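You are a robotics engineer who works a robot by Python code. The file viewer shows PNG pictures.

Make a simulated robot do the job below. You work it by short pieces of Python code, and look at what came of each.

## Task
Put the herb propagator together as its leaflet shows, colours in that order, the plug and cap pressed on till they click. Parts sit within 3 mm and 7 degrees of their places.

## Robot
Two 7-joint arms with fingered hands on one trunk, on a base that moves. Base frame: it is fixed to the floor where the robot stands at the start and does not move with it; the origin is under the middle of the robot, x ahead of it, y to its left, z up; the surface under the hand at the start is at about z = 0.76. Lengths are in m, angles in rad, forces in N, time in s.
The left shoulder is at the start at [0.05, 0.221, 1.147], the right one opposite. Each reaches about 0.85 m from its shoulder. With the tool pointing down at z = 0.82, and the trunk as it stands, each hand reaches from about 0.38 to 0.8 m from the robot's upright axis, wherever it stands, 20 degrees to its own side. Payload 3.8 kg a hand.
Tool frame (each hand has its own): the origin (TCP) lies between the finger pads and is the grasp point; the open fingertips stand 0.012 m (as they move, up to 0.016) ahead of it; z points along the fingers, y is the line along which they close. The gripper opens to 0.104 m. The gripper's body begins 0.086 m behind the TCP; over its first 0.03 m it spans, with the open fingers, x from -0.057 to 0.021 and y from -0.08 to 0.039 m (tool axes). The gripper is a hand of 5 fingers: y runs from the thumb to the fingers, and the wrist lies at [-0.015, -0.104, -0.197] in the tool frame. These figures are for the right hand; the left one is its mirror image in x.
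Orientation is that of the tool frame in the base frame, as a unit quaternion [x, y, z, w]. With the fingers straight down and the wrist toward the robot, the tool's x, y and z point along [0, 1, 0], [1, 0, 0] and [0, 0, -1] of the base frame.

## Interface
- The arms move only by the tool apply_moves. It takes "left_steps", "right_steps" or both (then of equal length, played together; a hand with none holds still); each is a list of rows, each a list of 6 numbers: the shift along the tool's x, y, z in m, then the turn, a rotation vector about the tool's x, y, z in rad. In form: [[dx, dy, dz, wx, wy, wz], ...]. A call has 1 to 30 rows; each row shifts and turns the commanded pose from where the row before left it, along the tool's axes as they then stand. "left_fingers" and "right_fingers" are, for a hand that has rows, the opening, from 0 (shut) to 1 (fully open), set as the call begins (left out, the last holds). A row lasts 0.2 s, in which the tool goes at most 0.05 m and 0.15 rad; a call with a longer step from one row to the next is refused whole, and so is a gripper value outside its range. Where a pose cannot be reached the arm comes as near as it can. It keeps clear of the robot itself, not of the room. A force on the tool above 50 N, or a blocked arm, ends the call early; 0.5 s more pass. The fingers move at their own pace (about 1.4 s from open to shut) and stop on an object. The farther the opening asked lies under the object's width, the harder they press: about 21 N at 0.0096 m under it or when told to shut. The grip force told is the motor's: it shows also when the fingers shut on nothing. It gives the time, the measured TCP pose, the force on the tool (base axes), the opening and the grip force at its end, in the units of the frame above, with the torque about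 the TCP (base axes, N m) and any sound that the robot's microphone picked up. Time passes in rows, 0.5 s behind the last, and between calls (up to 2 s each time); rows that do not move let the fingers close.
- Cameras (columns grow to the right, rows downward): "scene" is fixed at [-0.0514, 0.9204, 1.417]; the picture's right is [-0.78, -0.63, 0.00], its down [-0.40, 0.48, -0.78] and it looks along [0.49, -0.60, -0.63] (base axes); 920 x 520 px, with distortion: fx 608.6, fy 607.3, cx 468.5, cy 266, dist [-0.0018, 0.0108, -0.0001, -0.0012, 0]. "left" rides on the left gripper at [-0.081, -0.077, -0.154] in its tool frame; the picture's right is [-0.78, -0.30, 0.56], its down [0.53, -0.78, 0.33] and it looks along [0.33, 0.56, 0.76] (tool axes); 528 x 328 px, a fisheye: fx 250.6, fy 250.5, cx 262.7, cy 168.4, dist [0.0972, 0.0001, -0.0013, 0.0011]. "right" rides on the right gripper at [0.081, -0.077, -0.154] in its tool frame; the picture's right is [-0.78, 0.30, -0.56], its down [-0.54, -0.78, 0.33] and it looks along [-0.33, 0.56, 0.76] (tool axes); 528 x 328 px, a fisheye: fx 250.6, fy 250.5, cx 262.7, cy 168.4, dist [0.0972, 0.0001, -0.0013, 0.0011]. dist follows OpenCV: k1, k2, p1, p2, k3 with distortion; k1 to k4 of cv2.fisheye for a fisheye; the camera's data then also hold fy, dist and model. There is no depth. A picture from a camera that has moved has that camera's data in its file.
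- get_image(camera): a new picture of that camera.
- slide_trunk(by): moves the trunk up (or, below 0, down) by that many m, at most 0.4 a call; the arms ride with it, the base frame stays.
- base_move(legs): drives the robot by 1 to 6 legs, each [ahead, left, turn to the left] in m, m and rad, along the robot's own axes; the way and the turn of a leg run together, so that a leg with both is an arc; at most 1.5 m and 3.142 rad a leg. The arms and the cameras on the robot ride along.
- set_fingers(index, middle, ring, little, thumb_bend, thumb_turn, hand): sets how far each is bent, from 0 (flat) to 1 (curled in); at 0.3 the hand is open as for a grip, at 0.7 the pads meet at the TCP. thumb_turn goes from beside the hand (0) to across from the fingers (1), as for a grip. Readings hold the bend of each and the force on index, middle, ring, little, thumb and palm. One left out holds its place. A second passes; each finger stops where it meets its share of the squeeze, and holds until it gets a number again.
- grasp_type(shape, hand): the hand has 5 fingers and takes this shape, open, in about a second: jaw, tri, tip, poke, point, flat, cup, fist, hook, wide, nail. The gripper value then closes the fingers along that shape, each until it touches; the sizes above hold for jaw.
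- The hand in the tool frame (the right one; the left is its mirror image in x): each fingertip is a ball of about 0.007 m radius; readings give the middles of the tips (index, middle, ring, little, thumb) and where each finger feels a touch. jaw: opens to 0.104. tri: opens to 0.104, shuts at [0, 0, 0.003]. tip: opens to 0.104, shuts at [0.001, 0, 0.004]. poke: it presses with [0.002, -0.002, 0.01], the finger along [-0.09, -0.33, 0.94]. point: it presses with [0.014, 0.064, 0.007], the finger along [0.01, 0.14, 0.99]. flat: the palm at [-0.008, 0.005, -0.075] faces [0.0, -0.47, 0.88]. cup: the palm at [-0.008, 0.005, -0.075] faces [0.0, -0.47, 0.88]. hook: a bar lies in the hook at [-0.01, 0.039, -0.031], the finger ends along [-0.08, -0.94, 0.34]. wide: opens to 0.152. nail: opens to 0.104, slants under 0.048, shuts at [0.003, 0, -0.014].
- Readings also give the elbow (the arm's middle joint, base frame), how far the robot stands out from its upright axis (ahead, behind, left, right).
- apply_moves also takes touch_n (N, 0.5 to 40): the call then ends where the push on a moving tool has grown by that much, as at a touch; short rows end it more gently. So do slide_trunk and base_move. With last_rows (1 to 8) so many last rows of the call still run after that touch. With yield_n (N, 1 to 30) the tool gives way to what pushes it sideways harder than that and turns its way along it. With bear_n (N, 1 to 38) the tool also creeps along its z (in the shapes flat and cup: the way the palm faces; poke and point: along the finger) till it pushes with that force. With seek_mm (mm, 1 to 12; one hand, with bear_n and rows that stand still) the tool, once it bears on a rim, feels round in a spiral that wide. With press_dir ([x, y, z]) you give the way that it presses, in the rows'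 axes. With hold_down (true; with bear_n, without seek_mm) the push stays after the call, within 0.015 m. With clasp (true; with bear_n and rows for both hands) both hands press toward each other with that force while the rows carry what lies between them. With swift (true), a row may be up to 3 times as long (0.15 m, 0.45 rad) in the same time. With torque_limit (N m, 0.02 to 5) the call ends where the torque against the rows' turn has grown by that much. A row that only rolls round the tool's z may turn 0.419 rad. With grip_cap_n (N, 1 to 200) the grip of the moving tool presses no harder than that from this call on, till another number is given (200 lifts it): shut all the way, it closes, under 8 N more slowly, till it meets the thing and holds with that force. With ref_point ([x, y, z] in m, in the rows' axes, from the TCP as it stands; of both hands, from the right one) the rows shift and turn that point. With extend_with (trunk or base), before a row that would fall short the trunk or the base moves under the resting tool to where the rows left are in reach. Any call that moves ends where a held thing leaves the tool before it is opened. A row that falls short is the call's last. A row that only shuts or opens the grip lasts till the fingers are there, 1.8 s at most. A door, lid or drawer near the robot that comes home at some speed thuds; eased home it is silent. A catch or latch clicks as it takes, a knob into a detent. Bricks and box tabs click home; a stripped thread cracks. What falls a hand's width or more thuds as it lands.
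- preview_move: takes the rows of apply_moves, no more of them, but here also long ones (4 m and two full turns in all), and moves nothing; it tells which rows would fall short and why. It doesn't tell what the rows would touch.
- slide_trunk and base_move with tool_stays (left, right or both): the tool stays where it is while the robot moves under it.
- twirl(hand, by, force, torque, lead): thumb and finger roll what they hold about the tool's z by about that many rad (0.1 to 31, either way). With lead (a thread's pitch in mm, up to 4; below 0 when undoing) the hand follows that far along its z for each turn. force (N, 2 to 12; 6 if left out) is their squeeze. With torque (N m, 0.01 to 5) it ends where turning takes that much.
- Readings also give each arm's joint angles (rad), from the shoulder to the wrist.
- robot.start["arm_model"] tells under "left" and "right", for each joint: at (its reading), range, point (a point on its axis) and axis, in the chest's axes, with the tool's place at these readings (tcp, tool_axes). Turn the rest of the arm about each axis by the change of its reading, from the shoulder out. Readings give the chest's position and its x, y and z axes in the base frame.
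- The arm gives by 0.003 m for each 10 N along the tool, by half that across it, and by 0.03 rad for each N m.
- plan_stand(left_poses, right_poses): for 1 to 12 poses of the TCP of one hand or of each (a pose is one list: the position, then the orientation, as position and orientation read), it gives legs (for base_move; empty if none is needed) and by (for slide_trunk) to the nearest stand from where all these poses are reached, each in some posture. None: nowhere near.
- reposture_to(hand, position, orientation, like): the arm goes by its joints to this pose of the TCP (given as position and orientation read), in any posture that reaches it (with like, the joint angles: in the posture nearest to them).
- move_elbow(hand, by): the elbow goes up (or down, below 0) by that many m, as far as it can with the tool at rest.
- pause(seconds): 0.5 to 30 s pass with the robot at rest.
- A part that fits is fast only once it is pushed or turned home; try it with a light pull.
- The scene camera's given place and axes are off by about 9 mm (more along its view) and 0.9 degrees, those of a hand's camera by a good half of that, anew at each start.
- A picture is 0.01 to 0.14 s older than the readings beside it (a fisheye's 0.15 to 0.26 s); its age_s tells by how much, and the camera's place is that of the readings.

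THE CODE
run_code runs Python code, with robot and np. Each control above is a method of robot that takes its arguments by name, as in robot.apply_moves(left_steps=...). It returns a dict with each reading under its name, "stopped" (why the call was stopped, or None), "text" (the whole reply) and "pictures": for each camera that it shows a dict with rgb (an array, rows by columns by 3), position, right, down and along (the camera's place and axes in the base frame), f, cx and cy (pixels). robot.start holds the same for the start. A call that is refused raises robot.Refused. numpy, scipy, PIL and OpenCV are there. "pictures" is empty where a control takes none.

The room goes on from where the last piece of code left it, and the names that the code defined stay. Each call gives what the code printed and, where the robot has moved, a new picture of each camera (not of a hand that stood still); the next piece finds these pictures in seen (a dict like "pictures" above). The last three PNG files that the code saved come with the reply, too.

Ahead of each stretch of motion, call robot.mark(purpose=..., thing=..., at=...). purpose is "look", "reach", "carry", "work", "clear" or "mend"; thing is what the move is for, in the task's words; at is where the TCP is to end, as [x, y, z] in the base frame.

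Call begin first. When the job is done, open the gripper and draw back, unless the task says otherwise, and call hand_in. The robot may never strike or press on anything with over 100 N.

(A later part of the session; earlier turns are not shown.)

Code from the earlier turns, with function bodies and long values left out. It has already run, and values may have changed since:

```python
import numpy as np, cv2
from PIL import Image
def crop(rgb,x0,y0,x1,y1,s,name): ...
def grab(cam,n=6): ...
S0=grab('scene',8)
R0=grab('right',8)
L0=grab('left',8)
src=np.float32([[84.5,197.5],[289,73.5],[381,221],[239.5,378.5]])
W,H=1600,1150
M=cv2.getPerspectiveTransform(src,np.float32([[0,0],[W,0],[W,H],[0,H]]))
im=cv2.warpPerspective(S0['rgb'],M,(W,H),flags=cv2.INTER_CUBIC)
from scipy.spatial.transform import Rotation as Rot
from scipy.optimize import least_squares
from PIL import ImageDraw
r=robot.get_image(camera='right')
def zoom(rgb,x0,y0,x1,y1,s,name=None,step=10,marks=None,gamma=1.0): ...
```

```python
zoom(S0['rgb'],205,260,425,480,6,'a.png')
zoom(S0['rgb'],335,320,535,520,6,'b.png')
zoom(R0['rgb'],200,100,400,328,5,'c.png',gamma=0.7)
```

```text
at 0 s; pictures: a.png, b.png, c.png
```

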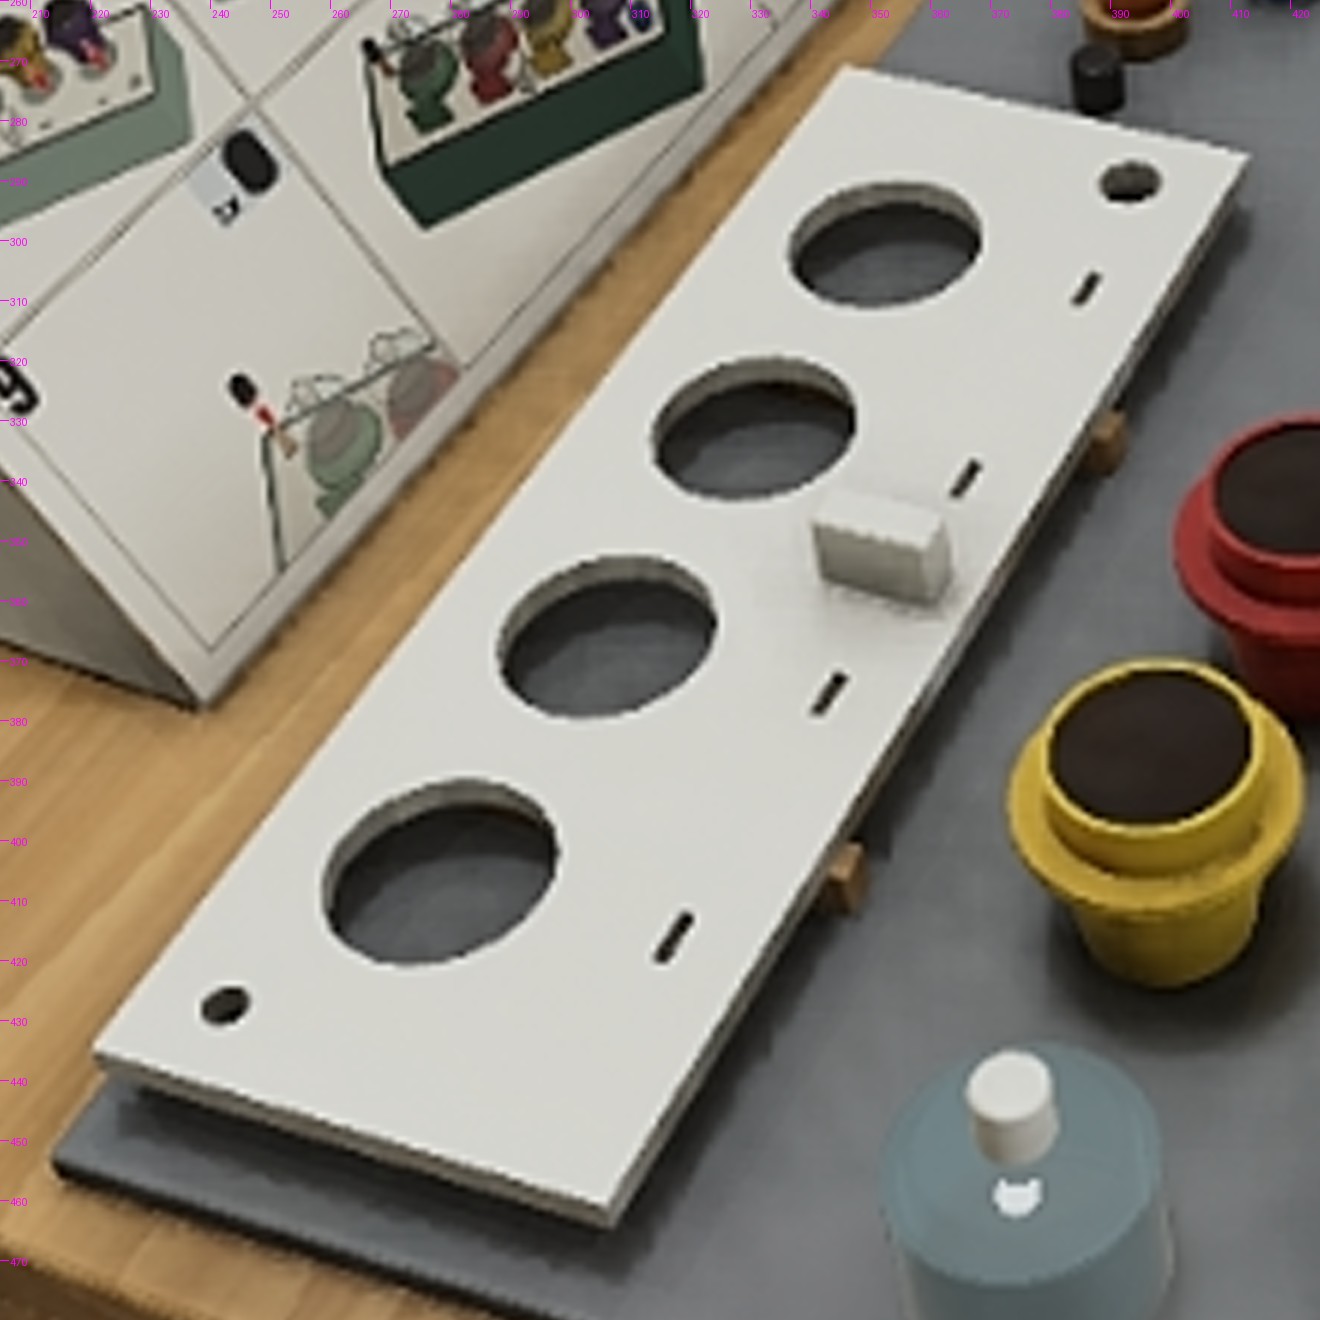

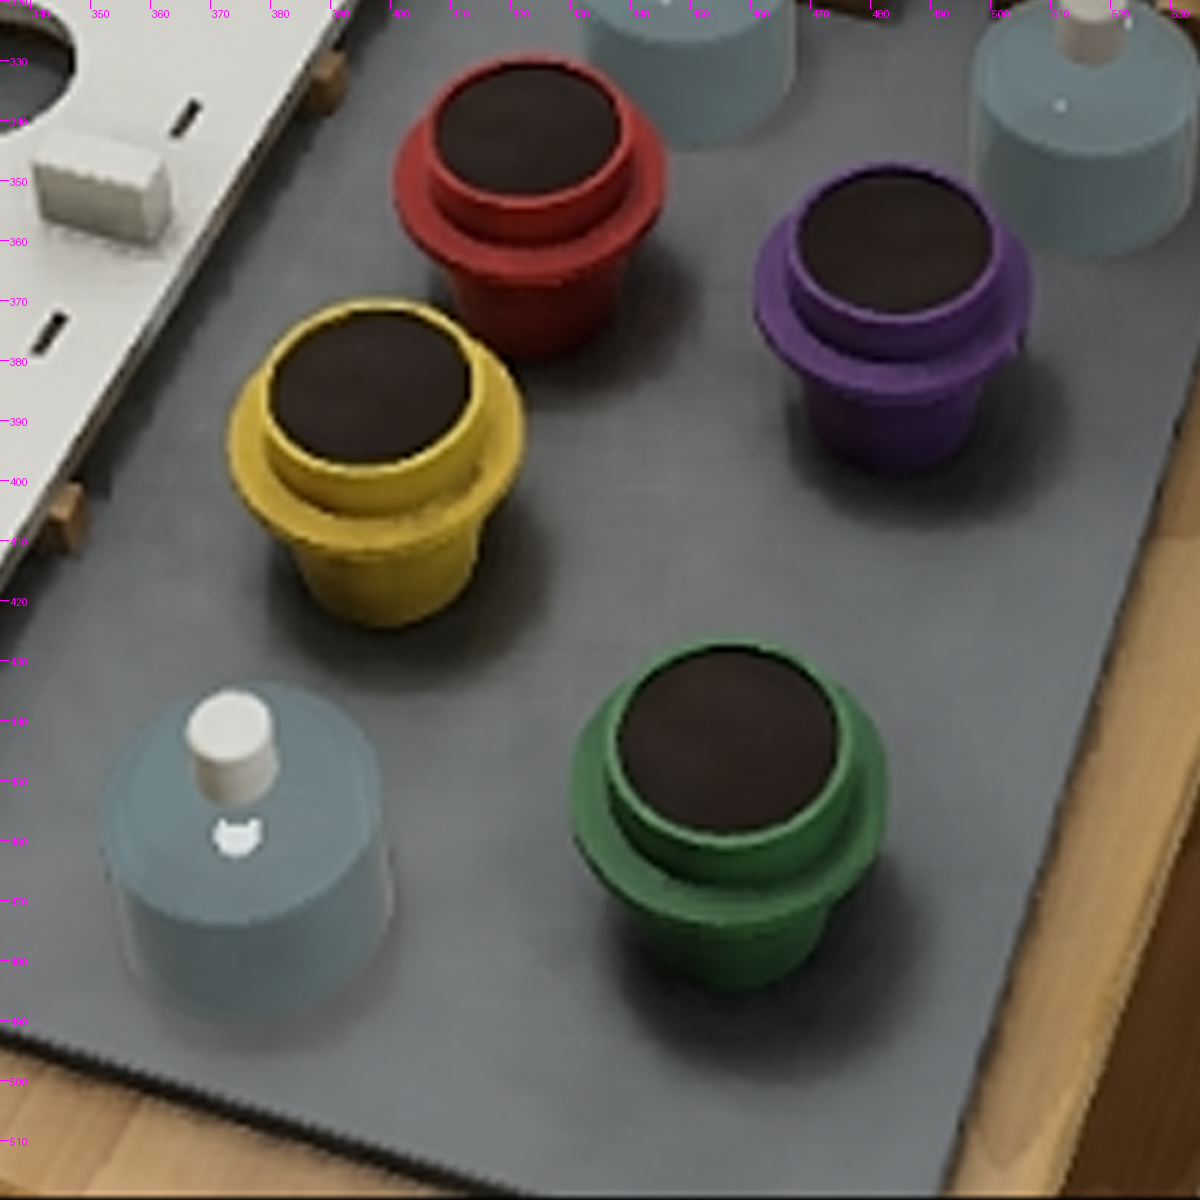

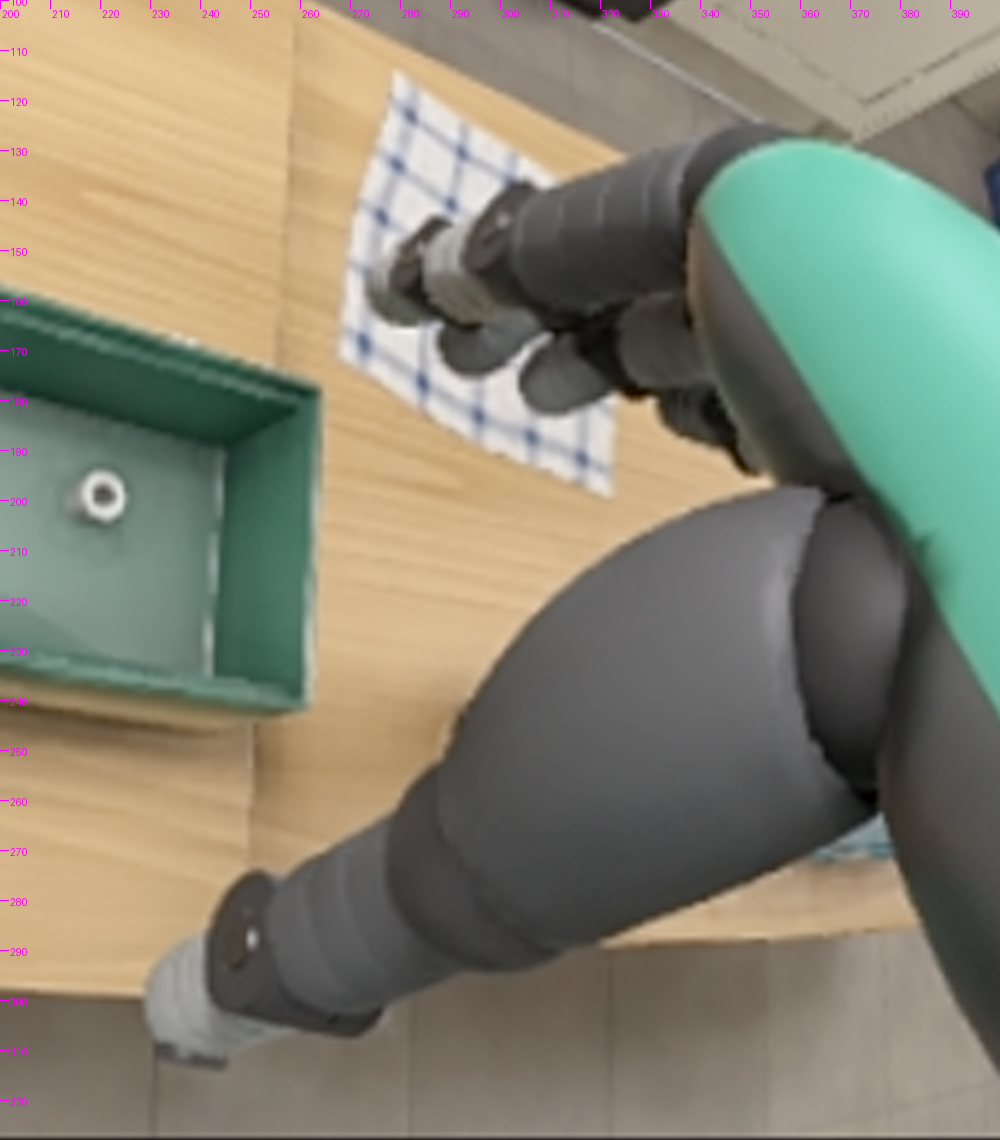

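```python
np.set_printoptions(precision=4,suppress=True,linewidth=160)
def camRT(p,off=None):
    R=np.array([p['right'],p['down'],p['along']],float).T
    U,_,Vt=np.linalg.svd(R); R=U@Vt
    t=np.array(p['position'],float)
    if off is not None:
        t=t+R@off[:3]; R=R@Rot.from_rotvec(off[3:6]).as_matrix()
    return R,t
OFF={'scene':np.zeros(6),'left':np.zeros(6),'right':np.zeros(6)}
S0['cam']='scene';R0['cam']='right';L0['cam']='left'
def projc(p,Xc):
    Xc=np.atleast_2d(Xc); d=p['dist']
    if p['model']=='fisheye':
        r=np.hypot(Xc[:,0],Xc[:,1])+1e-12; th=np.arctan2(r,Xc[:,2])
        td=th*(1+d[0]*th**2+d[1]*th**4+d[2]*th**6+d[3]*th**8)
        x=Xc[:,0]/r*td; y=Xc[:,1]/r*td
    else:
        a=Xc[:,0]/Xc[:,2]; b=Xc[:,1]/Xc[:,2]; r2=a*a+b*b
        k=1+d[0]*r2+d[1]*r2**2+d[4]*r2**3
        x=a*k+2*d[2]*a*b+d[3]*(r2+2*a*a); y=b*k+d[2]*(r2+2*b*b)+2*d[3]*a*b
    return np.stack([p['f']*x+p['cx'],p['fy']*y+p['cy']],1)
def pose(p,off=None):
    if off is None and 'RT' in p: return p['RT']
    return camRT(p,OFF[p['cam']] if off is None else off)
def proj(p,X,off=None):
    R,t=pose(p,off)
    X=np.asarray(X,float); o=projc(p,(np.atleast_2d(X)-t)@R)
    return o[0] if X.ndim==1 else o
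def rayc(p,uv):
    uv=np.array(uv,float).reshape(-1,1,2)
    K=np.array([[p['f'],0,p['cx']],[0,p['fy'],p['cy']],[0,0,1]])
    if p['model']=='fisheye': n=cv2.fisheye.undistortPoints(uv,K,np.array(p['dist'],float))
    else: n=cv2.undistortPoints(uv,K,np.array(p['dist'],float))
    n=n.reshape(-1,2); d=np.c_[n,np.ones(len(n))]; return d/np.linalg.norm(d,axis=1)[:,None]
def ray(p,uv):
    R,t=pose(p); d=rayc(p,uv)@R.T
    return t,(d[0] if np.ndim(uv)==1 else d)
def onz(p,uv,z):
    t,d=ray(p,uv)
    if d.ndim==1: return t+d*(z-t[2])/d[2]
    return t+d*((z-t[2])/d[:,2])[:,None]
def tri(obs):
    A=np.zeros((3,3));b=np.zeros(3)
    for p,uv in obs:
        t,d=ray(p,uv); M=np.eye(3)-np.outer(d,d); A+=M;b+=M@t
    return np.linalg.solve(A,b)
VIEW={'S0':S0,'R0':R0,'L0':L0}
OBS={}
OBS['S0']=dict(s4=(532.0,173.1),s3=(522.0,189.6),s2=(511.0,207.9),tFR=(521.9,133.4),tNR=(579.6,143.3),tNL=(532.8,234.7),tFL=(461.5,217.5),
 ftop=(390.2,216.2),plug=(418.3,248.5),cap=(387.7,270),d1=(460.2,247.8),d2=(448.5,302.0),d3=(517.2,319.7),d4=(373.3,440.8),
 w1=(495.2,254.3),w2=(489.3,266.7),w3=(483.2,279.5),w4=(476.8,293),matN=(565.2,281.8),matF=(372.8,242.3),dNR=(413.3,286),dFR=(345.8,270.8),ph=(393.3,290.2),
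 wbNR=(504.7,265),wbNL=(482.5,315.8),wbFL=(466.3,312.2),h4=(352.7,300.8),h3=(330.7,331.3),h2=(306.2,366.2),sl4=(386.2,308),sl3=(366,339.7),sl2=(343.2,375.7),red=(423,341.7),purple=(484.2,360))
OBS['R0']=dict(ftop=(52.2,45.3),plug=(65.3,95.5),cap=(39.3,75.8),d1=(29.8,121.8),w1=(28.8,160.5),w2=(7.7,155.3),matN=(33.8,246.7),matF=(92.2,67.3),dNR=(8,95.2),dFR=(36.8,45.5),
 s1=(109,170.3),s2=(148.7,180.9),s3=(186.4,190.6),s4=(220.6,199),tFR=(264.4,177.5),tNR=(262.2,241.9),tFL=(78.7,119.2),tNL=(49.2,197.5),wbNR=(40.8,178.7))
OBS['L0']=dict(s4=(469.8,42.9),s3=(454.2,64),s2=(436.9,86.7),s1=(417.6,111.3),tFL=(375.3,110.5),tNL=(431.8,148.2),tFR=(464,0.9),tNR=(520.4,19.6),plug=(342.9,126.7),cap=(317.1,144.5),ftop=(309.1,113.6),
 d1=(361.8,146.9),w1=(391.5,158.5),w2=(380.4,172.4),w3=(368.9,186.7),matN=(452.4,190.5),matF=(320.4,108.2),dNR=(325.1,167.6),dFR=(289.6,140.2),ph=(310.5,168.7),w4=(356.7,200.7),d2=(327.8,208.7),d3=(368.7,250.2),d4=(244.2,298.4),
 red=(296.9,239.3),purple=(326,276.2),h4=(284.9,171.1),h3=(265.8,194.2),h2=(247.5,216.4),sl4=(300.2,184.5),sl3=(279.8,209.1),sl2=(259.8,232.4),wbNR=(404.2,161.5),wbNL=(361,215),wbFL=(350.7,205.8))
SAMEZ=[['s1','s2','s3','s4'],['tFR','tNR','tFL','tNL'],['d1','d2','d3','d4'],['w1','w2','w3','w4'],['matN','matF'],['dNR','dFR','ph','h4','h3','h2','sl4','sl3','sl2'],['red','purple'],['wbNR','wbNL','wbFL']]
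def BA(verbose=True):
    names=sorted({n for v in OBS for n in OBS[v] if sum(n in OBS[w] for w in OBS)>=2})
    X0=np.array([tri([(VIEW[v],OBS[v][n]) for v in OBS if n in OBS[v]]) for n in names])
    ix={n:i for i,n in enumerate(names)}
    def res(x):
        off={'scene':x[:6],'left':x[6:12],'right':x[12:18]}; X=x[18:].reshape(-1,3); r=[]
        for v in OBS:
            ns=[n for n in OBS[v] if n in ix]
            r.append(((proj(VIEW[v],X[[ix[n] for n in ns]],off[VIEW[v]['cam']])-np.array([OBS[v][n] for n in ns]))/0.4).ravel())
        r.append(x[:3]/0.006); r.append(x[3:6]/0.009)
        for k in (6,12): r.append(x[k:k+3]/0.003); r.append(x[k+3:k+6]/0.005)
        for g in SAMEZ:
            z=X[[ix[n] for n in g if n in ix],2]; r.append((z-z.mean())/0.0003)
        return np.concatenate(r)
    s=least_squares(res,np.r_[OFF['scene'],OFF['left'],OFF['right'],X0.ravel()],loss='soft_l1',x_scale=0.001)
    for i,k in enumerate(('scene','left','right')): OFF[k]=s.x[6*i:6*i+6].copy()
    PT={n:s.x[18:].reshape(-1,3)[ix[n]] for n in names}
    if verbose:
        print(OFF)
        for n in names: print(n,PT[n],{v:np.round(proj(VIEW[v],PT[n])-OBS[v][n],1).tolist() for v in OBS if n in OBS[v]})
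    return PT
PT=BA()
```

```text
{'scene': array([-0.0142, -0.0066, -0.0008, -0.0021,  0.0065, -0.002 ]), 'left': array([-0.0001, -0.0005, -0.0045, -0.0107,  0.0046, -0.0041]), 'right': array([-0.0036,  0.0011,  0.0025,  0.0001,  0.001 , -0.0001])}
cap [0.5567 0.3989 0.782 ] {'S0': [0.1, 0.1], 'R0': [-0.1, 0.1], 'L0': [-0.4, -0.6]}
d1 [0.4649 0.321  0.8274] {'S0': [-0.0, -0.1], 'R0': [0.1, 0.0], 'L0': [0.0, 0.2]}
d2 [0.3947 0.4325 0.8274] {'S0': [0.0, -0.1], 'L0': [-0.0, 0.1]}
d3 [0.2954 0.3997 0.8274] {'S0': [0.2, 0.1], 'L0': [-0.1, -0.2]}
d4 [0.3072 0.6679 0.8274] {'S0': [0.0, 0.0], 'L0': [-0.1, -0.1]}
dFR [0.6015 0.4504 0.7898] {'S0': [-0.1, 0.1], 'R0': [0.3, 0.0], 'L0': [0.2, 0.7]}
dNR [0.4901 0.4075 0.7897] {'S0': [0.1, -0.2], 'R0': [-0.0, -0.0], 'L0': [-0.2, 0.1]}
ftop [0.5706 0.3702 0.8694] {'S0': [-0.1, -0.1], 'R0': [-0.1, 0.3], 'L0': [-0.1, -0.2]}
h2 [0.4879 0.6249 0.7897] {'S0': [0.1, -0.1], 'L0': [-0.4, 0.1]}
h3 [0.5134 0.5588 0.7897] {'S0': [0.1, 0.0], 'L0': [-0.2, -0.1]}
h4 [0.5381 0.493  0.7897] {'S0': [0.1, -0.0], 'L0': [-0.2, -0.1]}
matF [0.6483 0.3469 0.7663] {'S0': [-0.0, 0.2], 'R0': [0.0, -0.3], 'L0': [0.6, -0.0]}
matN [0.3211 0.2203 0.7662] {'S0': [-0.1, -0.0], 'R0': [-0.2, -0.1], 'L0': [0.5, -0.0]}
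ph [0.5069 0.4359 0.7898] {'S0': [-0.0, 0.2], 'L0': [0.1, -0.2]}
plug [0.5519 0.329  0.7887] {'S0': [0.0, -0.0], 'R0': [0.0, 0.1], 'L0': [-0.1, 0.0]}
purple [0.2868 0.4869 0.8242] {'S0': [-0.1, 0.0], 'L0': [0.1, 0.0]}
red [0.3718 0.5129 0.8241] {'S0': [-0.1, -0.1], 'L0': [0.0, 0.1]}
s1 [0.4856 0.1839 0.7836] {'R0': [0.0, -0.1], 'L0': [0.1, 0.1]}
s2 [0.5074 0.1175 0.7836] {'S0': [0.1, -0.1], 'R0': [0.1, -0.1], 'L0': [-0.1, 0.3]}
s3 [0.5291 0.0505 0.7836] {'S0': [0.0, 0.0], 'R0': [0.0, -0.1], 'L0': [0.1, 0.1]}
s4 [ 0.5506 -0.0162  0.7836] {'S0': [0.0, -0.0], 'R0': [0.1, -0.0], 'L0': [-0.0, 0.1]}
sl2 [0.4358 0.6047 0.7898] {'S0': [-0.1, -0.0], 'L0': [0.2, 0.1]}
sl3 [0.4613 0.5383 0.7898] {'S0': [-0.1, 0.0], 'L0': [0.1, 0.0]}
sl4 [0.4867 0.4721 0.7898] {'S0': [-0.1, -0.0], 'L0': [0.2, 0.1]}
tFL [0.5114 0.2609 0.8343] {'S0': [0.1, 0.3], 'R0': [0.8, 0.1], 'L0': [-0.4, 0.3]}
tFR [ 0.6156 -0.0648  0.8342] {'S0': [-0.6, -0.0], 'R0': [-0.1, 0.1], 'L0': [0.3, -0.0]}
tNL [0.3899 0.223  0.8341] {'S0': [0.1, -0.4], 'R0': [-0.4, 0.4], 'L0': [-0.9, -0.8]}
tNR [ 0.4961 -0.105   0.8342] {'S0': [0.3, 0.1], 'R0': [-0.1, -0.2], 'L0': [0.0, -0.1]}
w1 [0.4194 0.2866 0.8153] {'S0': [-0.1, 0.2], 'R0': [-0.1, 0.2], 'L0': [-0.0, -0.3]}
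w2 [0.4076 0.3177 0.8152] {'S0': [-0.0, -0.1], 'R0': [0.0, 0.1], 'L0': [-0.1, 0.0]}
w3 [0.3956 0.3487 0.8152] {'S0': [0.1, -0.1], 'L0': [-0.1, 0.0]}
w4 [0.3839 0.3801 0.8152] {'S0': [-0.2, -0.1], 'L0': [0.2, 0.2]}
wbFL [0.3904 0.3976 0.7843] {'S0': [-0.4, -0.1], 'L0': [0.5, 0.3]}
wbNL [0.3654 0.3886 0.7844] {'S0': [-0.1, 0.2], 'L0': [0.2, -0.1]}
wbNR [0.4126 0.2664 0.7842] {'S0': [0.3, -0.0], 'R0': [-0.3, -0.4], 'L0': [0.1, -0.3]}
at 0 s; pictures: none, as the robot has not moved
```

```python
def ortho(p,c,yaw,z,w,h,res=0.00025,name=None,grid=0.01,gamma=1.0):
    # image up = direction yaw (base x at 0), image right = -y ; c centre
    ex=np.array([np.cos(yaw),np.sin(yaw),0]); ey=np.array([-np.sin(yaw),np.cos(yaw),0])
    nu,nv=int(w/res),int(h/res)
    U,V=np.meshgrid((np.arange(nu)-nu/2)*res,(np.arange(nv)-nv/2)*res)
    X=np.array([c[0],c[1],z])+(-V[...,None])*ex+(-U[...,None])*ey
    uv=proj(p,X.reshape(-1,3)).reshape(nv,nu,2).astype(np.float32)
    im=cv2.remap(p['rgb'],uv[...,0],uv[...,1],cv2.INTER_CUBIC)
    if gamma!=1: im=(255*(im/255.)**gamma).astype(np.uint8)
    im=Image.fromarray(im); d=ImageDraw.Draw(im)
    if grid:
        for k in range(-int(w/2/grid),int(w/2/grid)+1):
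            u=nu/2-k*grid/res; d.line([(u,0),(u,8)],fill=(255,0,255)); d.text((u+2,8),'%g'%round(k*grid*1000),fill=(255,0,255))
        for k in range(-int(h/2/grid),int(h/2/grid)+1):
            v=nv/2-k*grid/res; d.line([(0,v),(8,v)],fill=(255,0,255)); d.text((10,v-4),'%g'%round(k*grid*1000),fill=(255,0,255))
        d.line([(nu/2-5,nv/2),(nu/2+5,nv/2)],fill=(255,0,255)); d.line([(nu/2,nv/2-5),(nu/2,nv/2+5)],fill=(255,0,255))
    if name: im.save(name)
    return im
def stack(ims,name,horiz=True):
    if horiz:
        o=Image.new('RGB',(sum(i.width for i in ims),max(i.height for i in ims))); x=0
        for i in ims: o.paste(i,(x,0)); x+=i.width
    else:
        o=Image.new('RGB',(max(i.width for i in ims),sum(i.height for i in ims))); x=0
        for i in ims: o.paste(i,(0,x)); x+=i.height
    o.save(name); return o
def yawof(a,b):
    d=a-b; return np.arctan2(d[1],d[0])-np.pi/2
yT=yawof(PT['s1'],PT['s4']); cT=(PT['tFL']+PT['tFR']+PT['tNL']+PT['tNR'])/4
dFL=onz(S0,(220.3,434.8),0.7897); dNL=onz(S0,(306.5,462),0.7897)
yD=yawof(dFL+dNL,PT['dFR']+PT['dNR']); cD=(dFL+dNL+PT['dFR']+PT['dNR'])/4
print(np.degrees([yT,yD]),cT,cD)
ortho(S0,cD,yD,0.7897,0.37,0.16,name='a.png')
stack([ortho(R0,cT,yT,0.834,0.37,0.15),ortho(R0,cT,yT,0.7836,0.37,0.15)],'b.png',False)
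def side(p,c,w,z0,z1,res=0.0002,grid=0.01,gamma=1.0,nrm=None):
    R,t=pose(p); n=np.array([c[0]-t[0],c[1]-t[1],0]) if nrm is None else np.array(nrm,float); n/=np.linalg.norm(n); e=np.array([n[1],-n[0],0])
    nu,nv=int(w/res),int((z1-z0)/res)
    U,V=np.meshgrid((np.arange(nu)-nu/2)*res,z1-np.arange(nv)*res)
    X=np.array([c[0],c[1],0])+U[...,None]*e+V[...,None]*np.array([0,0,1.])
    uv=proj(p,X.reshape(-1,3)).reshape(nv,nu,2).astype(np.float32)
    im=cv2.remap(p['rgb'],uv[...,0],uv[...,1],cv2.INTER_CUBIC)
    if gamma!=1: im=(255*(im/255.)**gamma).astype(np.uint8)
    im=Image.fromarray(im); d=ImageDraw.Draw(im)
    for k in range(-int(w/2/grid),int(w/2/grid)+1):
        u=nu/2+k*grid/res; d.line([(u,0),(u,8)],fill=(255,0,255)); d.text((u+2,8),'%g'%round(k*grid*1000),fill=(255,0,255))
    for k in range(int(np.ceil(z0/grid)),int(z1/grid)+1):
        v=(z1-k*grid)/res; d.line([(0,v),(8,v)],fill=(255,0,255)); d.text((10,v-4),'%g'%round(k*grid*1000),fill=(255,0,255))
    return im
stack([side(S0,PT[n],w,0.73,0.88) for n,w in (('w4',0.03),('ftop',0.05),('plug',0.04),('cap',0.03),('d4',0.08),('purple',0.08))],'c.png')
```

```text
[18.0032 21.0581] [0.5032 0.0785 0.8342] [0.4854 0.5859 0.7897]
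at 0 s; pictures: a.png, b.png, c.png
```

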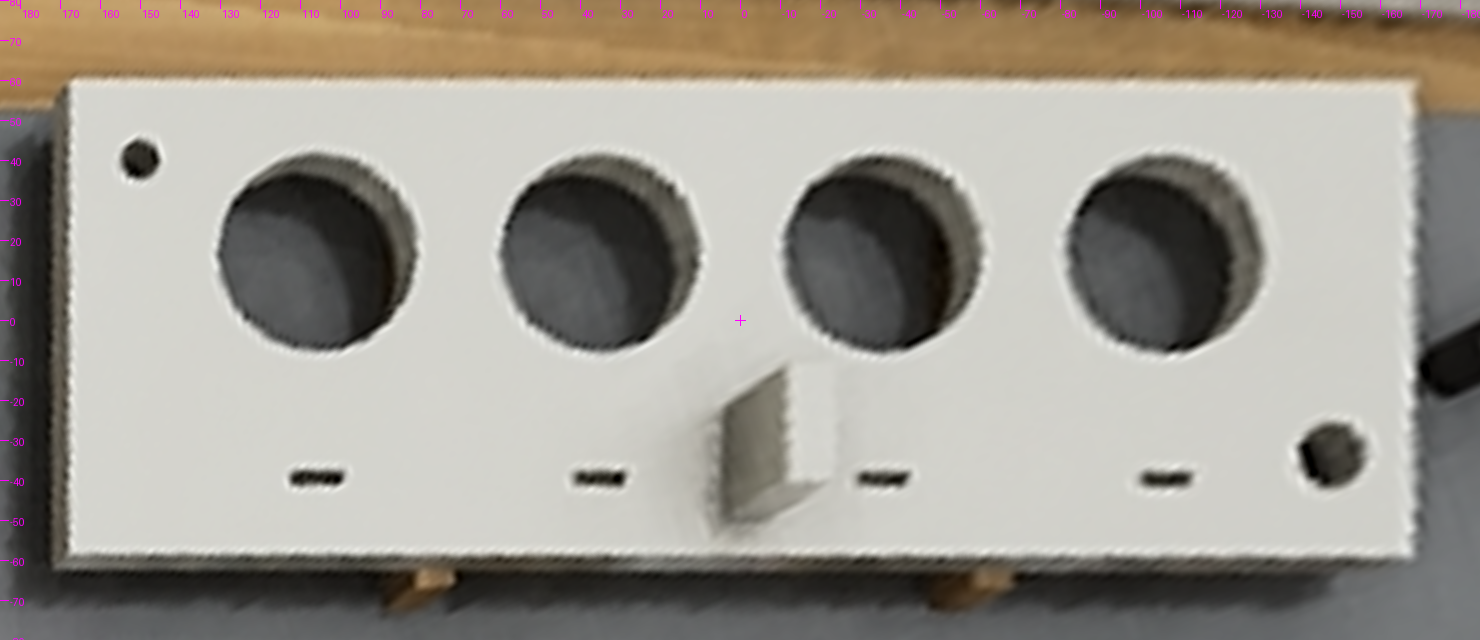

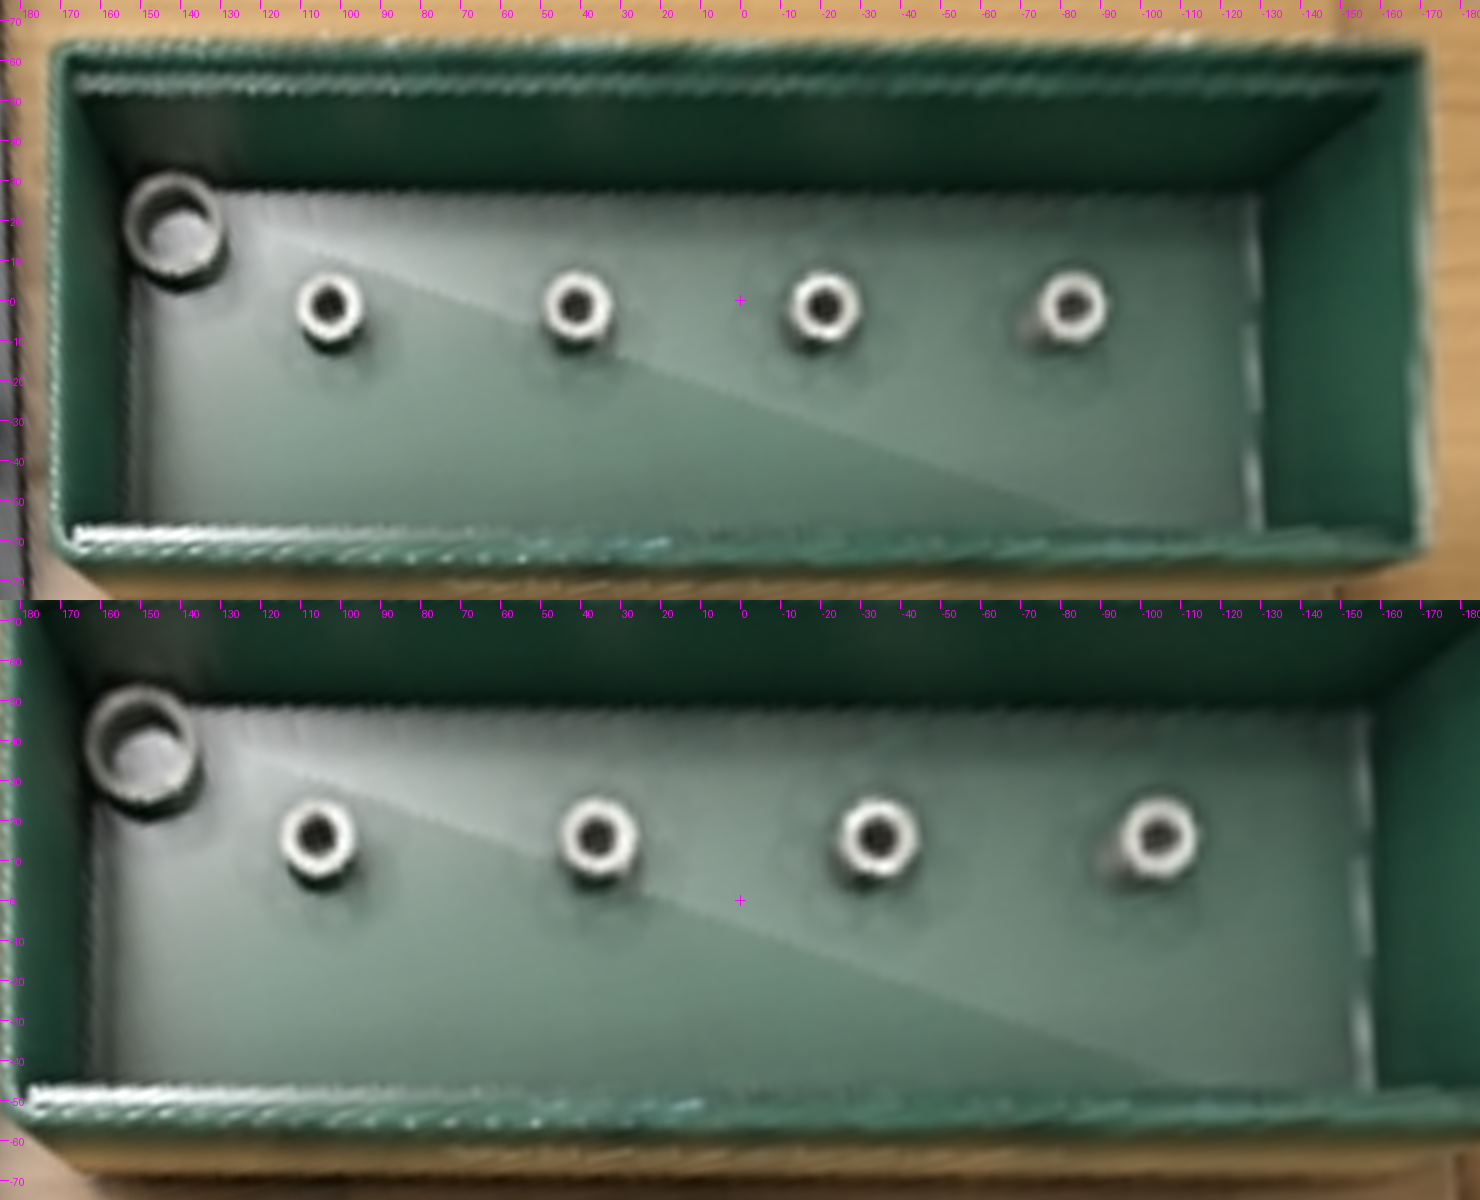

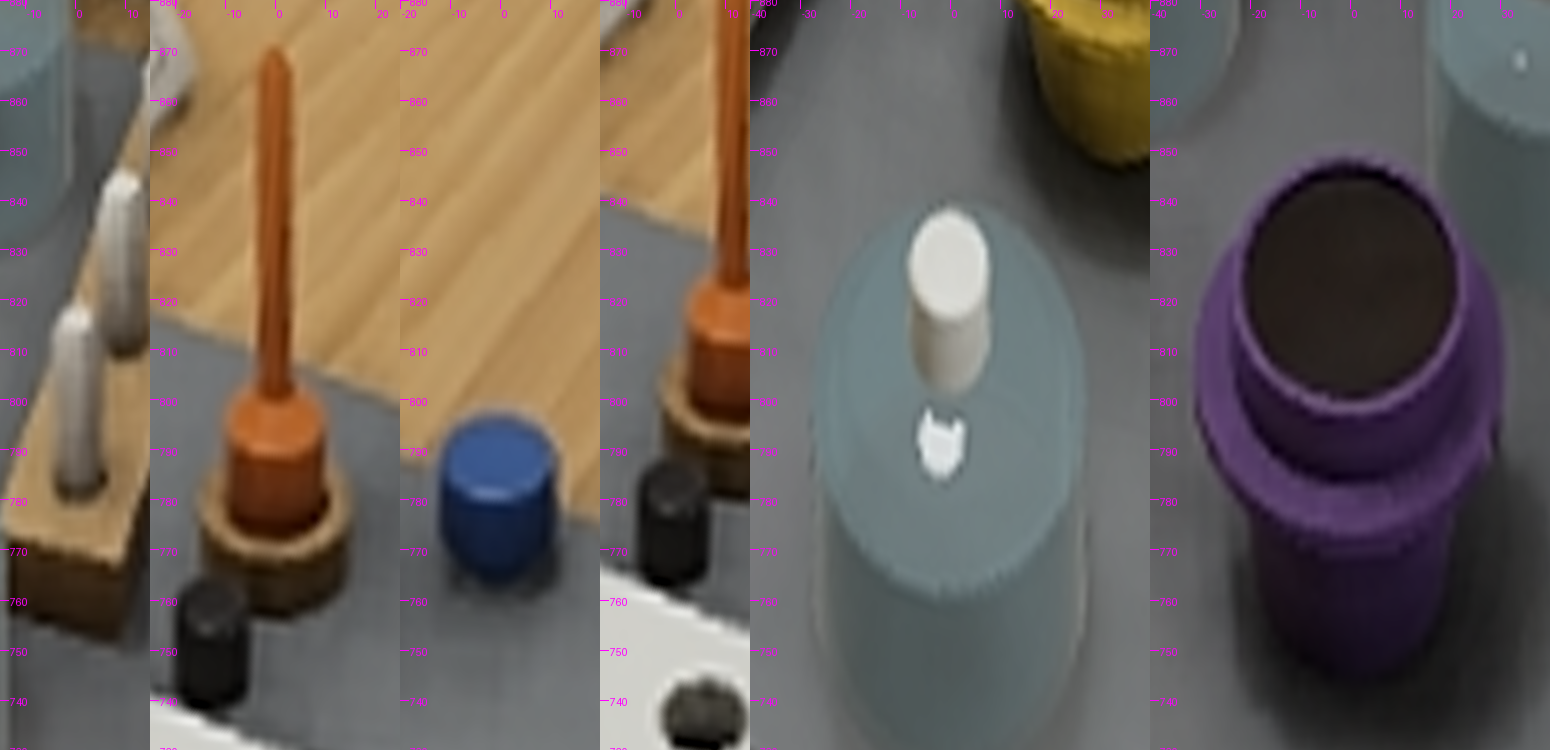

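```python
from scipy.spatial.transform import Slerp
ST=dict(robot.start)
def cur(h): return np.array(ST[h+'_position'],float),Rot.from_quat(ST[h+'_orientation']).as_matrix()
def Rdown(yaw,tilt=0,roll=0):
    # yaw deg about base z; tilt>0: fingers point ahead (along tool y); roll about tool y
    R=np.array([[0,1,0],[1,0,0],[0,0,-1.]]).T
    return Rot.from_euler('z',yaw,degrees=True).as_matrix()@R@Rot.from_euler('x',-tilt,degrees=True).as_matrix()@Rot.from_euler('y',roll,degrees=True).as_matrix()
def rows_from(poses):
    rows=[]
    for (p0,R0_),(p1,R1) in zip(poses[:-1],poses[1:]):
        rows.append(np.r_[R0_.T@(p1-p0),Rot.from_matrix(R0_.T@R1).as_rotvec()].tolist())
    return rows
def plan(start,wps,v=0.04,w=0.12,n=None,blend=0.02):
    ps=[start]+[(np.array(p,float),R) for p,R in wps]
    L=[max(np.linalg.norm(b[0]-a[0]),Rot.from_matrix(a[1].T@b[1]).magnitude()*v/w,1e-6) for a,b in zip(ps[:-1],ps[1:])]
    s=np.r_[0,np.cumsum(L)]; tot=s[-1]
    sl=Slerp(s,Rot.from_matrix([p[1] for p in ps])); Pp=np.array([p[0] for p in ps])
    if n is None: n=max(1,int(np.ceil(tot/v+(1.5 if tot>v else 0))))
    sp=np.ones(n)
    if n>=4: sp[0]=0.45; sp[-1]=0.3; sp[-2]=0.75
    elif n>=2: sp[-1]=0.5
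    u=np.r_[0,np.cumsum(sp)]/sp.sum()*tot; u[-1]=tot
    out=[]
    for x in u:
        b=min(blend,x,tot-x); xs=np.linspace(x-b,x+b,9)
        out.append((np.array([np.interp(xs,s,Pp[:,i]).mean() for i in range(3)]),sl(min(x,tot)).as_matrix()))
    return out
def prev(h,wps):
    r=robot.preview_move(**{h+'_steps':rows_from([cur(h)]+[(np.array(p,float),R) for p,R in wps])}); return r['text']
CAMT={}
for h,p in (('left',L0),('right',R0)):
    t,R=cur(h); Rc,tc=camRT(p); CAMT[h]=(R.T@Rc,R.T@(tc-t)); print(h,CAMT[h])
def fakecam(h,t,R):
    p=dict(L0 if h=='left' else R0); Rc=R@CAMT[h][0]; p.update(position=t+R@CAMT[h][1],right=Rc[:,0],down=Rc[:,1],along=Rc[:,2]); return p
print(Rdown(0,20))
for t,R in [((0.65,-0.2,0.97),Rdown(60)),((0.67,-0.2,0.97),Rdown(60,10,0)),((0.68,-0.19,0.97),Rdown(60,0,-20)),((0.67,-0.18,0.96),Rdown(75,0,0))]:
    p=fakecam('right',np.array(t),R)
    print(p['position'],[proj(p,x).round().tolist() for x in (PT['s1'],PT['s4'],PT['tNR'],PT['tFR'],PT['tNL'],PT['tFL'],PT['s1']+[0,0,0.15])])
    print(prev('right',[(t,R)]))
for n,z in (('w1',0.808),('w4',0.808),('s1',0.808),('s4',0.808),('ftop',0.86),('d4',0.80),('purple',0.815),('d3',0.8)):
    for tl in (0,25):
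        print(n,tl,prev('left',[((PT[n][0],PT[n][1],0.92),Rdown(20,tl)),((PT[n][0],PT[n][1],z),Rdown(20,tl))]))
```

```text
left (array([[-0.7765,  0.5351,  0.3326],
       [-0.2956, -0.7756,  0.5577],
       [ 0.5564,  0.3347,  0.7605]]), array([-0.0823, -0.0775, -0.1551]))
right (array([[-0.7752, -0.5356, -0.3349],
       [ 0.2972, -0.7771,  0.5548],
       [-0.5575,  0.3306,  0.7616]]), array([ 0.0803, -0.0774, -0.1564]))
[[ 0.      0.9397  0.342 ]
 [ 1.      0.      0.    ]
 [ 0.      0.342  -0.9397]]
[ 0.5418 -0.2269  1.1264] [[100.0, 11.0], [119.0, 109.0], [67.0, 148.0], [170.0, 129.0], [55.0, -37.0], [127.0, -31.0], [115.0, -69.0]]
right hand would fall short: row 1 (row 1: joint 7 at its end (1 is at the shoulder); short by 0.109 m and 0.332 rad; another posture of the arm reaches the last pose; with extend_with the robot looks for a place from which the rows are in reach)
right fingertips at the last pose, as now bent (base frame): [[0.673, -0.147, 0.968], [0.688, -0.154, 0.967], [0.703, -0.163, 0.971], [0.715, -0.172, 0.99], [0.619, -0.251, 0.969]]
[ 0.5488 -0.2494  1.1106] [[74.0, 34.0], [90.0, 129.0], [34.0, 162.0], [142.0, 145.0], [31.0, -15.0], [102.0, -6.0], [92.0, -45.0]]
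right hand would fall short: row 1 (row 1: joint 7 at its end (1 is at the shoulder); short by 0.116 m and 0.349 rad; another posture of the arm reaches the last pose; with extend_with the robot looks for a place from which the rows are in reach)
right fingertips at the last pose, as now bent (base frame): [[0.692, -0.147, 0.978], [0.708, -0.154, 0.978], [0.722, -0.164, 0.981], [0.733, -0.176, 1.0], [0.64, -0.25, 0.959]]
[ 0.5296 -0.1925  1.0895] [[71.0, -73.0], [66.0, 54.0], [-7.0, 95.0], [125.0, 92.0], [33.0, -147.0], [118.0, -113.0], [122.0, -164.0]]
right hand would fall short: row 1 (row 1: joint 7 at its end (1 is at the shoulder); short by 0.094 m and 0.297 rad; another posture of the arm reaches the last pose; with extend_with the robot looks for a place from which the rows are in reach)
right fingertips at the last pose, as now bent (base frame): [[0.704, -0.137, 0.966], [0.718, -0.145, 0.971], [0.731, -0.152, 0.981], [0.737, -0.157, 1.004], [0.65, -0.241, 0.97]]
[ 0.5724 -0.234   1.1164] [[146.0, 12.0], [138.0, 106.0], [74.0, 126.0], [181.0, 133.0], [114.0, -40.0], [179.0, -21.0], [172.0, -61.0]]
right hand would fall short: row 1 (row 1: joint 7 at its end (1 is at the shoulder); short by 0.14 m and 0.541 rad; another posture of the arm reaches the last pose; with extend_with the robot looks for a place from which the rows are in reach)
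right fingertips at the last pose, as now bent (base frame): [[0.678, -0.122, 0.958], [0.695, -0.126, 0.957], [0.711, -0.13, 0.961], [0.725, -0.136, 0.98], [0.654, -0.237, 0.959]]
w1 0 every row is in reach
left fingertips at the last pose, as now bent (base frame): [[0.476, 0.299, 0.807], [0.471, 0.315, 0.805], [0.466, 0.332, 0.809], [0.458, 0.345, 0.828], [0.364, 0.265, 0.807]]
w1 25 left hand would fall short: row 1, 2 (row 1: joint 4 at its end (1 is at the shoulder); short by 0.178 m and 0.401 rad; another posture of the arm reaches the last pose; with extend_with the robot looks for a place from which the rows are in reach)
left fingertips at the last pose, as now bent (base frame): [[0.472, 0.298, 0.831], [0.467, 0.314, 0.831], [0.461, 0.33, 0.835], [0.446, 0.34, 0.851], [0.37, 0.267, 0.783]]
w4 0 every row is in reach
left fingertips at the last pose, as now bent (base frame): [[0.44, 0.392, 0.806], [0.436, 0.409, 0.805], [0.431, 0.425, 0.809], [0.423, 0.438, 0.828], [0.328, 0.358, 0.807]]
w4 25 left hand would fall short: row 1, 2 (row 1: joint 4 at its end (1 is at the shoulder); short by 0.129 m and 0.367 rad; another posture of the arm reaches the last pose; with extend_with the robot looks for a place from which the rows are in reach)
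left fingertips at the last pose, as now bent (base frame): [[0.436, 0.391, 0.831], [0.432, 0.407, 0.831], [0.425, 0.423, 0.835], [0.41, 0.434, 0.851], [0.334, 0.36, 0.782]]
s1 0 every row is in reach
left fingertips at the last pose, as now bent (base frame): [[0.542, 0.196, 0.807], [0.537, 0.212, 0.806], [0.532, 0.229, 0.81], [0.524, 0.242, 0.829], [0.43, 0.162, 0.808]]
s1 25 left hand would fall short: row 1, 2 (row 1: joint 4 at its end (1 is at the shoulder); short by 0.251 m and 0.419 rad; another posture of the arm reaches the last pose; with extend_with the robot looks for a place from which the rows are in reach)
left fingertips at the last pose, as now bent (base frame): [[0.538, 0.195, 0.832], [0.533, 0.211, 0.831], [0.527, 0.227, 0.835], [0.512, 0.237, 0.851], [0.436, 0.164, 0.783]]
s4 0 left hand would fall short: row 1, 2 (row 1: the arm would meet the other arm; short by 0.148 m and 0.087 rad; another posture of the arm reaches the last pose; with extend_with the robot looks for a place from which the rows are in reach)
left fingertips at the last pose, as now bent (base frame): [[0.607, -0.004, 0.807], [0.602, 0.012, 0.806], [0.597, 0.029, 0.81], [0.589, 0.042, 0.829], [0.495, -0.038, 0.808]]
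s4 25 left hand would fall short: row 1, 2 (row 1: joint 4 at its end (1 is at the shoulder); short by 0.416 m and 0.436 rad; another posture of the arm reaches the last pose; with extend_with the robot looks for a place from which the rows are in reach)
left fingertips at the last pose, as now bent (base frame): [[0.603, -0.005, 0.832], [0.598, 0.011, 0.831], [0.592, 0.027, 0.836], [0.577, 0.037, 0.851], [0.501, -0.036, 0.783]]
ftop 0 every row is in reach
left fingertips at the last pose, as now bent (base frame): [[0.627, 0.382, 0.859], [0.622, 0.399, 0.858], [0.617, 0.415, 0.862], [0.609, 0.428, 0.88], [0.515, 0.348, 0.859]]
ftop 25 every row is in reach
left fingertips at the last pose, as now bent (base frame): [[0.623, 0.381, 0.883], [0.618, 0.397, 0.883], [0.612, 0.413, 0.887], [0.597, 0.424, 0.903], [0.521, 0.35, 0.835]]
d4 0 every row is in reach
left fingertips at the last pose, as now bent (base frame): [[0.364, 0.68, 0.798], [0.359, 0.696, 0.797], [0.354, 0.713, 0.801], [0.346, 0.726, 0.82], [0.252, 0.646, 0.799]]
d4 25 every row is in reach
left fingertips at the last pose, as now bent (base frame): [[0.36, 0.679, 0.822], [0.355, 0.695, 0.822], [0.349, 0.711, 0.826], [0.333, 0.721, 0.842], [0.258, 0.648, 0.774]]
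purple 0 every row is in reach
left fingertips at the last pose, as now bent (base frame): [[0.343, 0.499, 0.813], [0.338, 0.515, 0.812], [0.334, 0.532, 0.816], [0.326, 0.545, 0.835], [0.231, 0.465, 0.814]]
purple 25 left hand would fall short: row 1, 2 (row 1: joint 4 at its end (1 is at the shoulder); short by 0.107 m and 0.297 rad; another posture of the arm reaches the last pose; with extend_with the robot looks for a place from which the rows are in reach)
left fingertips at the last pose, as now bent (base frame): [[0.339, 0.498, 0.838], [0.335, 0.514, 0.837], [0.328, 0.53, 0.841], [0.313, 0.54, 0.857], [0.237, 0.467, 0.789]]
d3 0 left hand would fall short: row 1, 2 (row 1: joint 4 at its end (1 is at the shoulder); short by 0.098 m and 0.192 rad; another posture of the arm reaches the last pose; with extend_with the robot looks for a place from which the rows are in reach)
left fingertips at the last pose, as now bent (base frame): [[0.352, 0.412, 0.798], [0.347, 0.428, 0.797], [0.342, 0.445, 0.801], [0.334, 0.458, 0.82], [0.24, 0.378, 0.799]]
d3 25 left hand would fall short: row 1, 2 (row 1: joint 4 at its end (1 is at the shoulder); short by 0.133 m and 0.401 rad; another posture of the arm reaches the last pose; with extend_with the robot looks for a place from which the rows are in reach)
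left fingertips at the last pose, as now bent (base frame): [[0.348, 0.411, 0.823], [0.343, 0.427, 0.822], [0.337, 0.443, 0.826], [0.322, 0.453, 0.842], [0.246, 0.38, 0.774]]
at 0 s; pictures: scene
```

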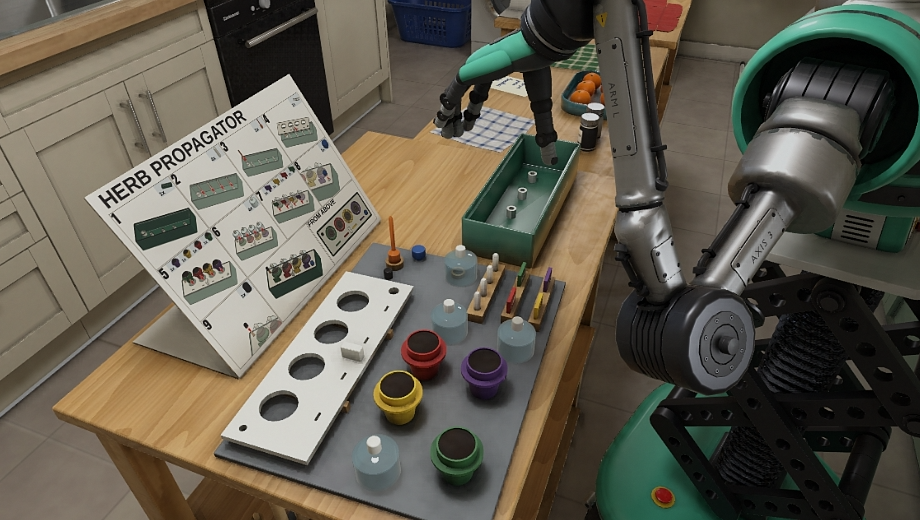

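```python
AM=robot.start['arm_model']
def chest(): return np.array(ST['chest position'],float),np.array(ST['chest axes'],float).T
def fk(h,q,ch=None,pts=False):
    m=AM[h]; R=np.eye(3); t=np.zeros(3); J=[]
    for i in range(7):
        a=np.array(m['axis'][i]); a=a/np.linalg.norm(a); p=np.array(m['point'][i])
        J.append((R@p+t,R@a))
        Ri=Rot.from_rotvec(a*(q[i]-m['at'][i])).as_matrix()
        t=R@(p-Ri@p)+t; R=R@Ri
    cp,cR=chest() if ch is None else ch
    P=cp+cR@(R@np.array(m['tcp'])+t); RR=cR@R@np.array(m['tool_axes']).T
    if pts: return P,RR,[(cp+cR@p,cR@a) for p,a in J]
    return P,RR
for h in ('left','right'):
    P_,R_,J=fk(h,ST[h+'_joint angles'],pts=True); print(P_,cur(h)[0],J[3][0],ST[h+'_elbow'],J[5][0])
def ik(h,p,R,q0,ch=None,wm=0.003,it=80):
    rg=np.array(AM[h]['range']); q=np.array(q0,float); mid=rg.mean(1); half=(rg[:,1]-rg[:,0])/2
    for k in range(it):
        P,RR,J=fk(h,q,ch,True)
        e=np.r_[p-P,0.3*Rot.from_matrix(R@RR.T).as_rotvec()]
        Jm=np.array([np.r_[np.cross(a,P-o),0.3*a] for o,a in J]).T
        Ji=Jm.T@np.linalg.inv(Jm@Jm.T+1e-4*np.eye(6))
        g=-((q-mid)/half)**5*(0.3 if k<it-10 else 0)
        dq=Ji@e+(np.eye(7)-Ji@Jm)@g
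        dq*=min(1,0.4/np.abs(dq).max())
        q=np.clip(q+dq,rg[:,0],rg[:,1])
    return q,np.linalg.norm(e),np.min(np.minimum(q-rg[:,0],rg[:,1]-q)),J[3][0]
rng=np.random.default_rng(0)
def allik(h,p,R,ch=None,n=14):
    rg=np.array(AM[h]['range']); out=[]
    for i in range(n):
        q,e,m,el=ik(h,np.array(p,float),R,rng.uniform(rg[:,0],rg[:,1]),ch)
        if e<0.002 and not any(np.abs(q-o[0]).max()<0.4 for o in out): out.append((q,m,el))
    return out
for n,z,tl in (('w1',0.808,0),('w1',0.808,25),('s4',0.808,0),('s4',0.85,30),('d3',0.8,0),('d4',0.8,0)):
    print(n,tl)
    for q,m,el in allik('left',(PT[n][0],PT[n][1],z),Rdown(20,tl)): print('  ',q.round(2),round(m,2),el.round(2))
```

```text
[0.3208 0.4184 1.1054] [0.3213 0.4195 1.104 ] [0.0611 0.4839 1.0168] [0.0581, 0.4861, 1.0163] [0.2164 0.4335 1.3028]
[0.4297 0.0328 1.0669] [0.4303 0.0325 1.0647] [ 0.3331 -0.2975  1.1695] [0.3318, -0.2985, 1.168] [0.3251 0.0179 1.2641]
w1 0
   [ 0.68  1.38 -1.    2.32 -2.67  1.22 -1.67] 0.19 [0.1  0.5  1.09]
   [ 0.88  1.4  -1.21  2.32  0.48 -1.21  1.5 ] 0.2 [0.11 0.5  1.1 ]
w1 25
   [-0.41  0.38 -0.03  2.39 -0.41 -0.94  0.82] 0.12 [-0.07  0.33  0.9 ]
   [ 0.51  1.36 -1.16  2.39 -0.31 -1.32  1.82] 0.12 [0.09 0.5  1.07]
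s4 0
   [ 1.17  0.23 -1.34  1.5   0.4  -1.6   1.52] 0.41 [0.3  0.26 1.  ]
   [ 0.78  0.02 -0.85  1.5  -0.1  -1.65  1.13] 0.35 [0.24 0.21 0.92]
   [ 1.7   0.18 -1.97  1.5  -2.22  1.31 -1.25] 0.58 [0.34 0.25 1.13]
s4 30
   [ 0.75  0.11 -1.12  1.65 -0.56 -1.63  1.34] 0.38 [0.23 0.23 0.91]
   [ 1.88 -0.04 -2.26  1.65 -2.46  1.56 -0.8 ] 0.3 [0.34 0.19 1.18]
   [ 0.42 -0.13 -0.78  1.65  2.21  1.38 -2.07] 0.28 [0.15 0.16 0.88]
d3 0
   [ 2.2  -0.02  2.47  2.48  2.63  1.1   0.64] 0.03 [0.32 0.23 1.26]
   [-0.26 -0.19  0.73  2.48 -2.8   1.43  2.85] 0.03 [-0.04  0.18  0.87]
   [-0.32  2.41 -0.71  2.48  2.83  0.72 -0.36] 0.03 [0.16 0.43 1.32]
   [-0.56  0.17  0.63  2.48  0.47 -1.26  0.11] 0.03 [-0.11  0.29  0.91]
   [ 1.3   2.05 -1.9   2.48 -2.82  0.73 -1.74] 0.03 [-0.05  0.49  1.18]
   [ 0.85  2.02 -1.53  2.48  0.2  -0.68  1.68] 0.03 [-0.01  0.5   1.22]
d4 0
   [-0.28  0.64  0.98  1.6   0.97 -1.22 -0.4 ] 0.79 [-0.02  0.41  0.94]
   [ 0.06  2.05 -1.09  1.6   0.98  0.25  1.16] 0.51 [0.07 0.49 1.26]
   [ 0.36  1.99 -1.24  1.6   0.36  0.17  1.65] 0.57 [0.04 0.5  1.24]
   [-0.09  2.09 -1.03  1.6  -1.96 -0.32 -2.11] 0.47 [0.09 0.49 1.26]
   [-0.13  0.56  1.02  1.59 -2.29  1.32  2.66] 0.34 [0.   0.4  0.92]
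at 0 s; pictures: none, as the robot has not moved
```

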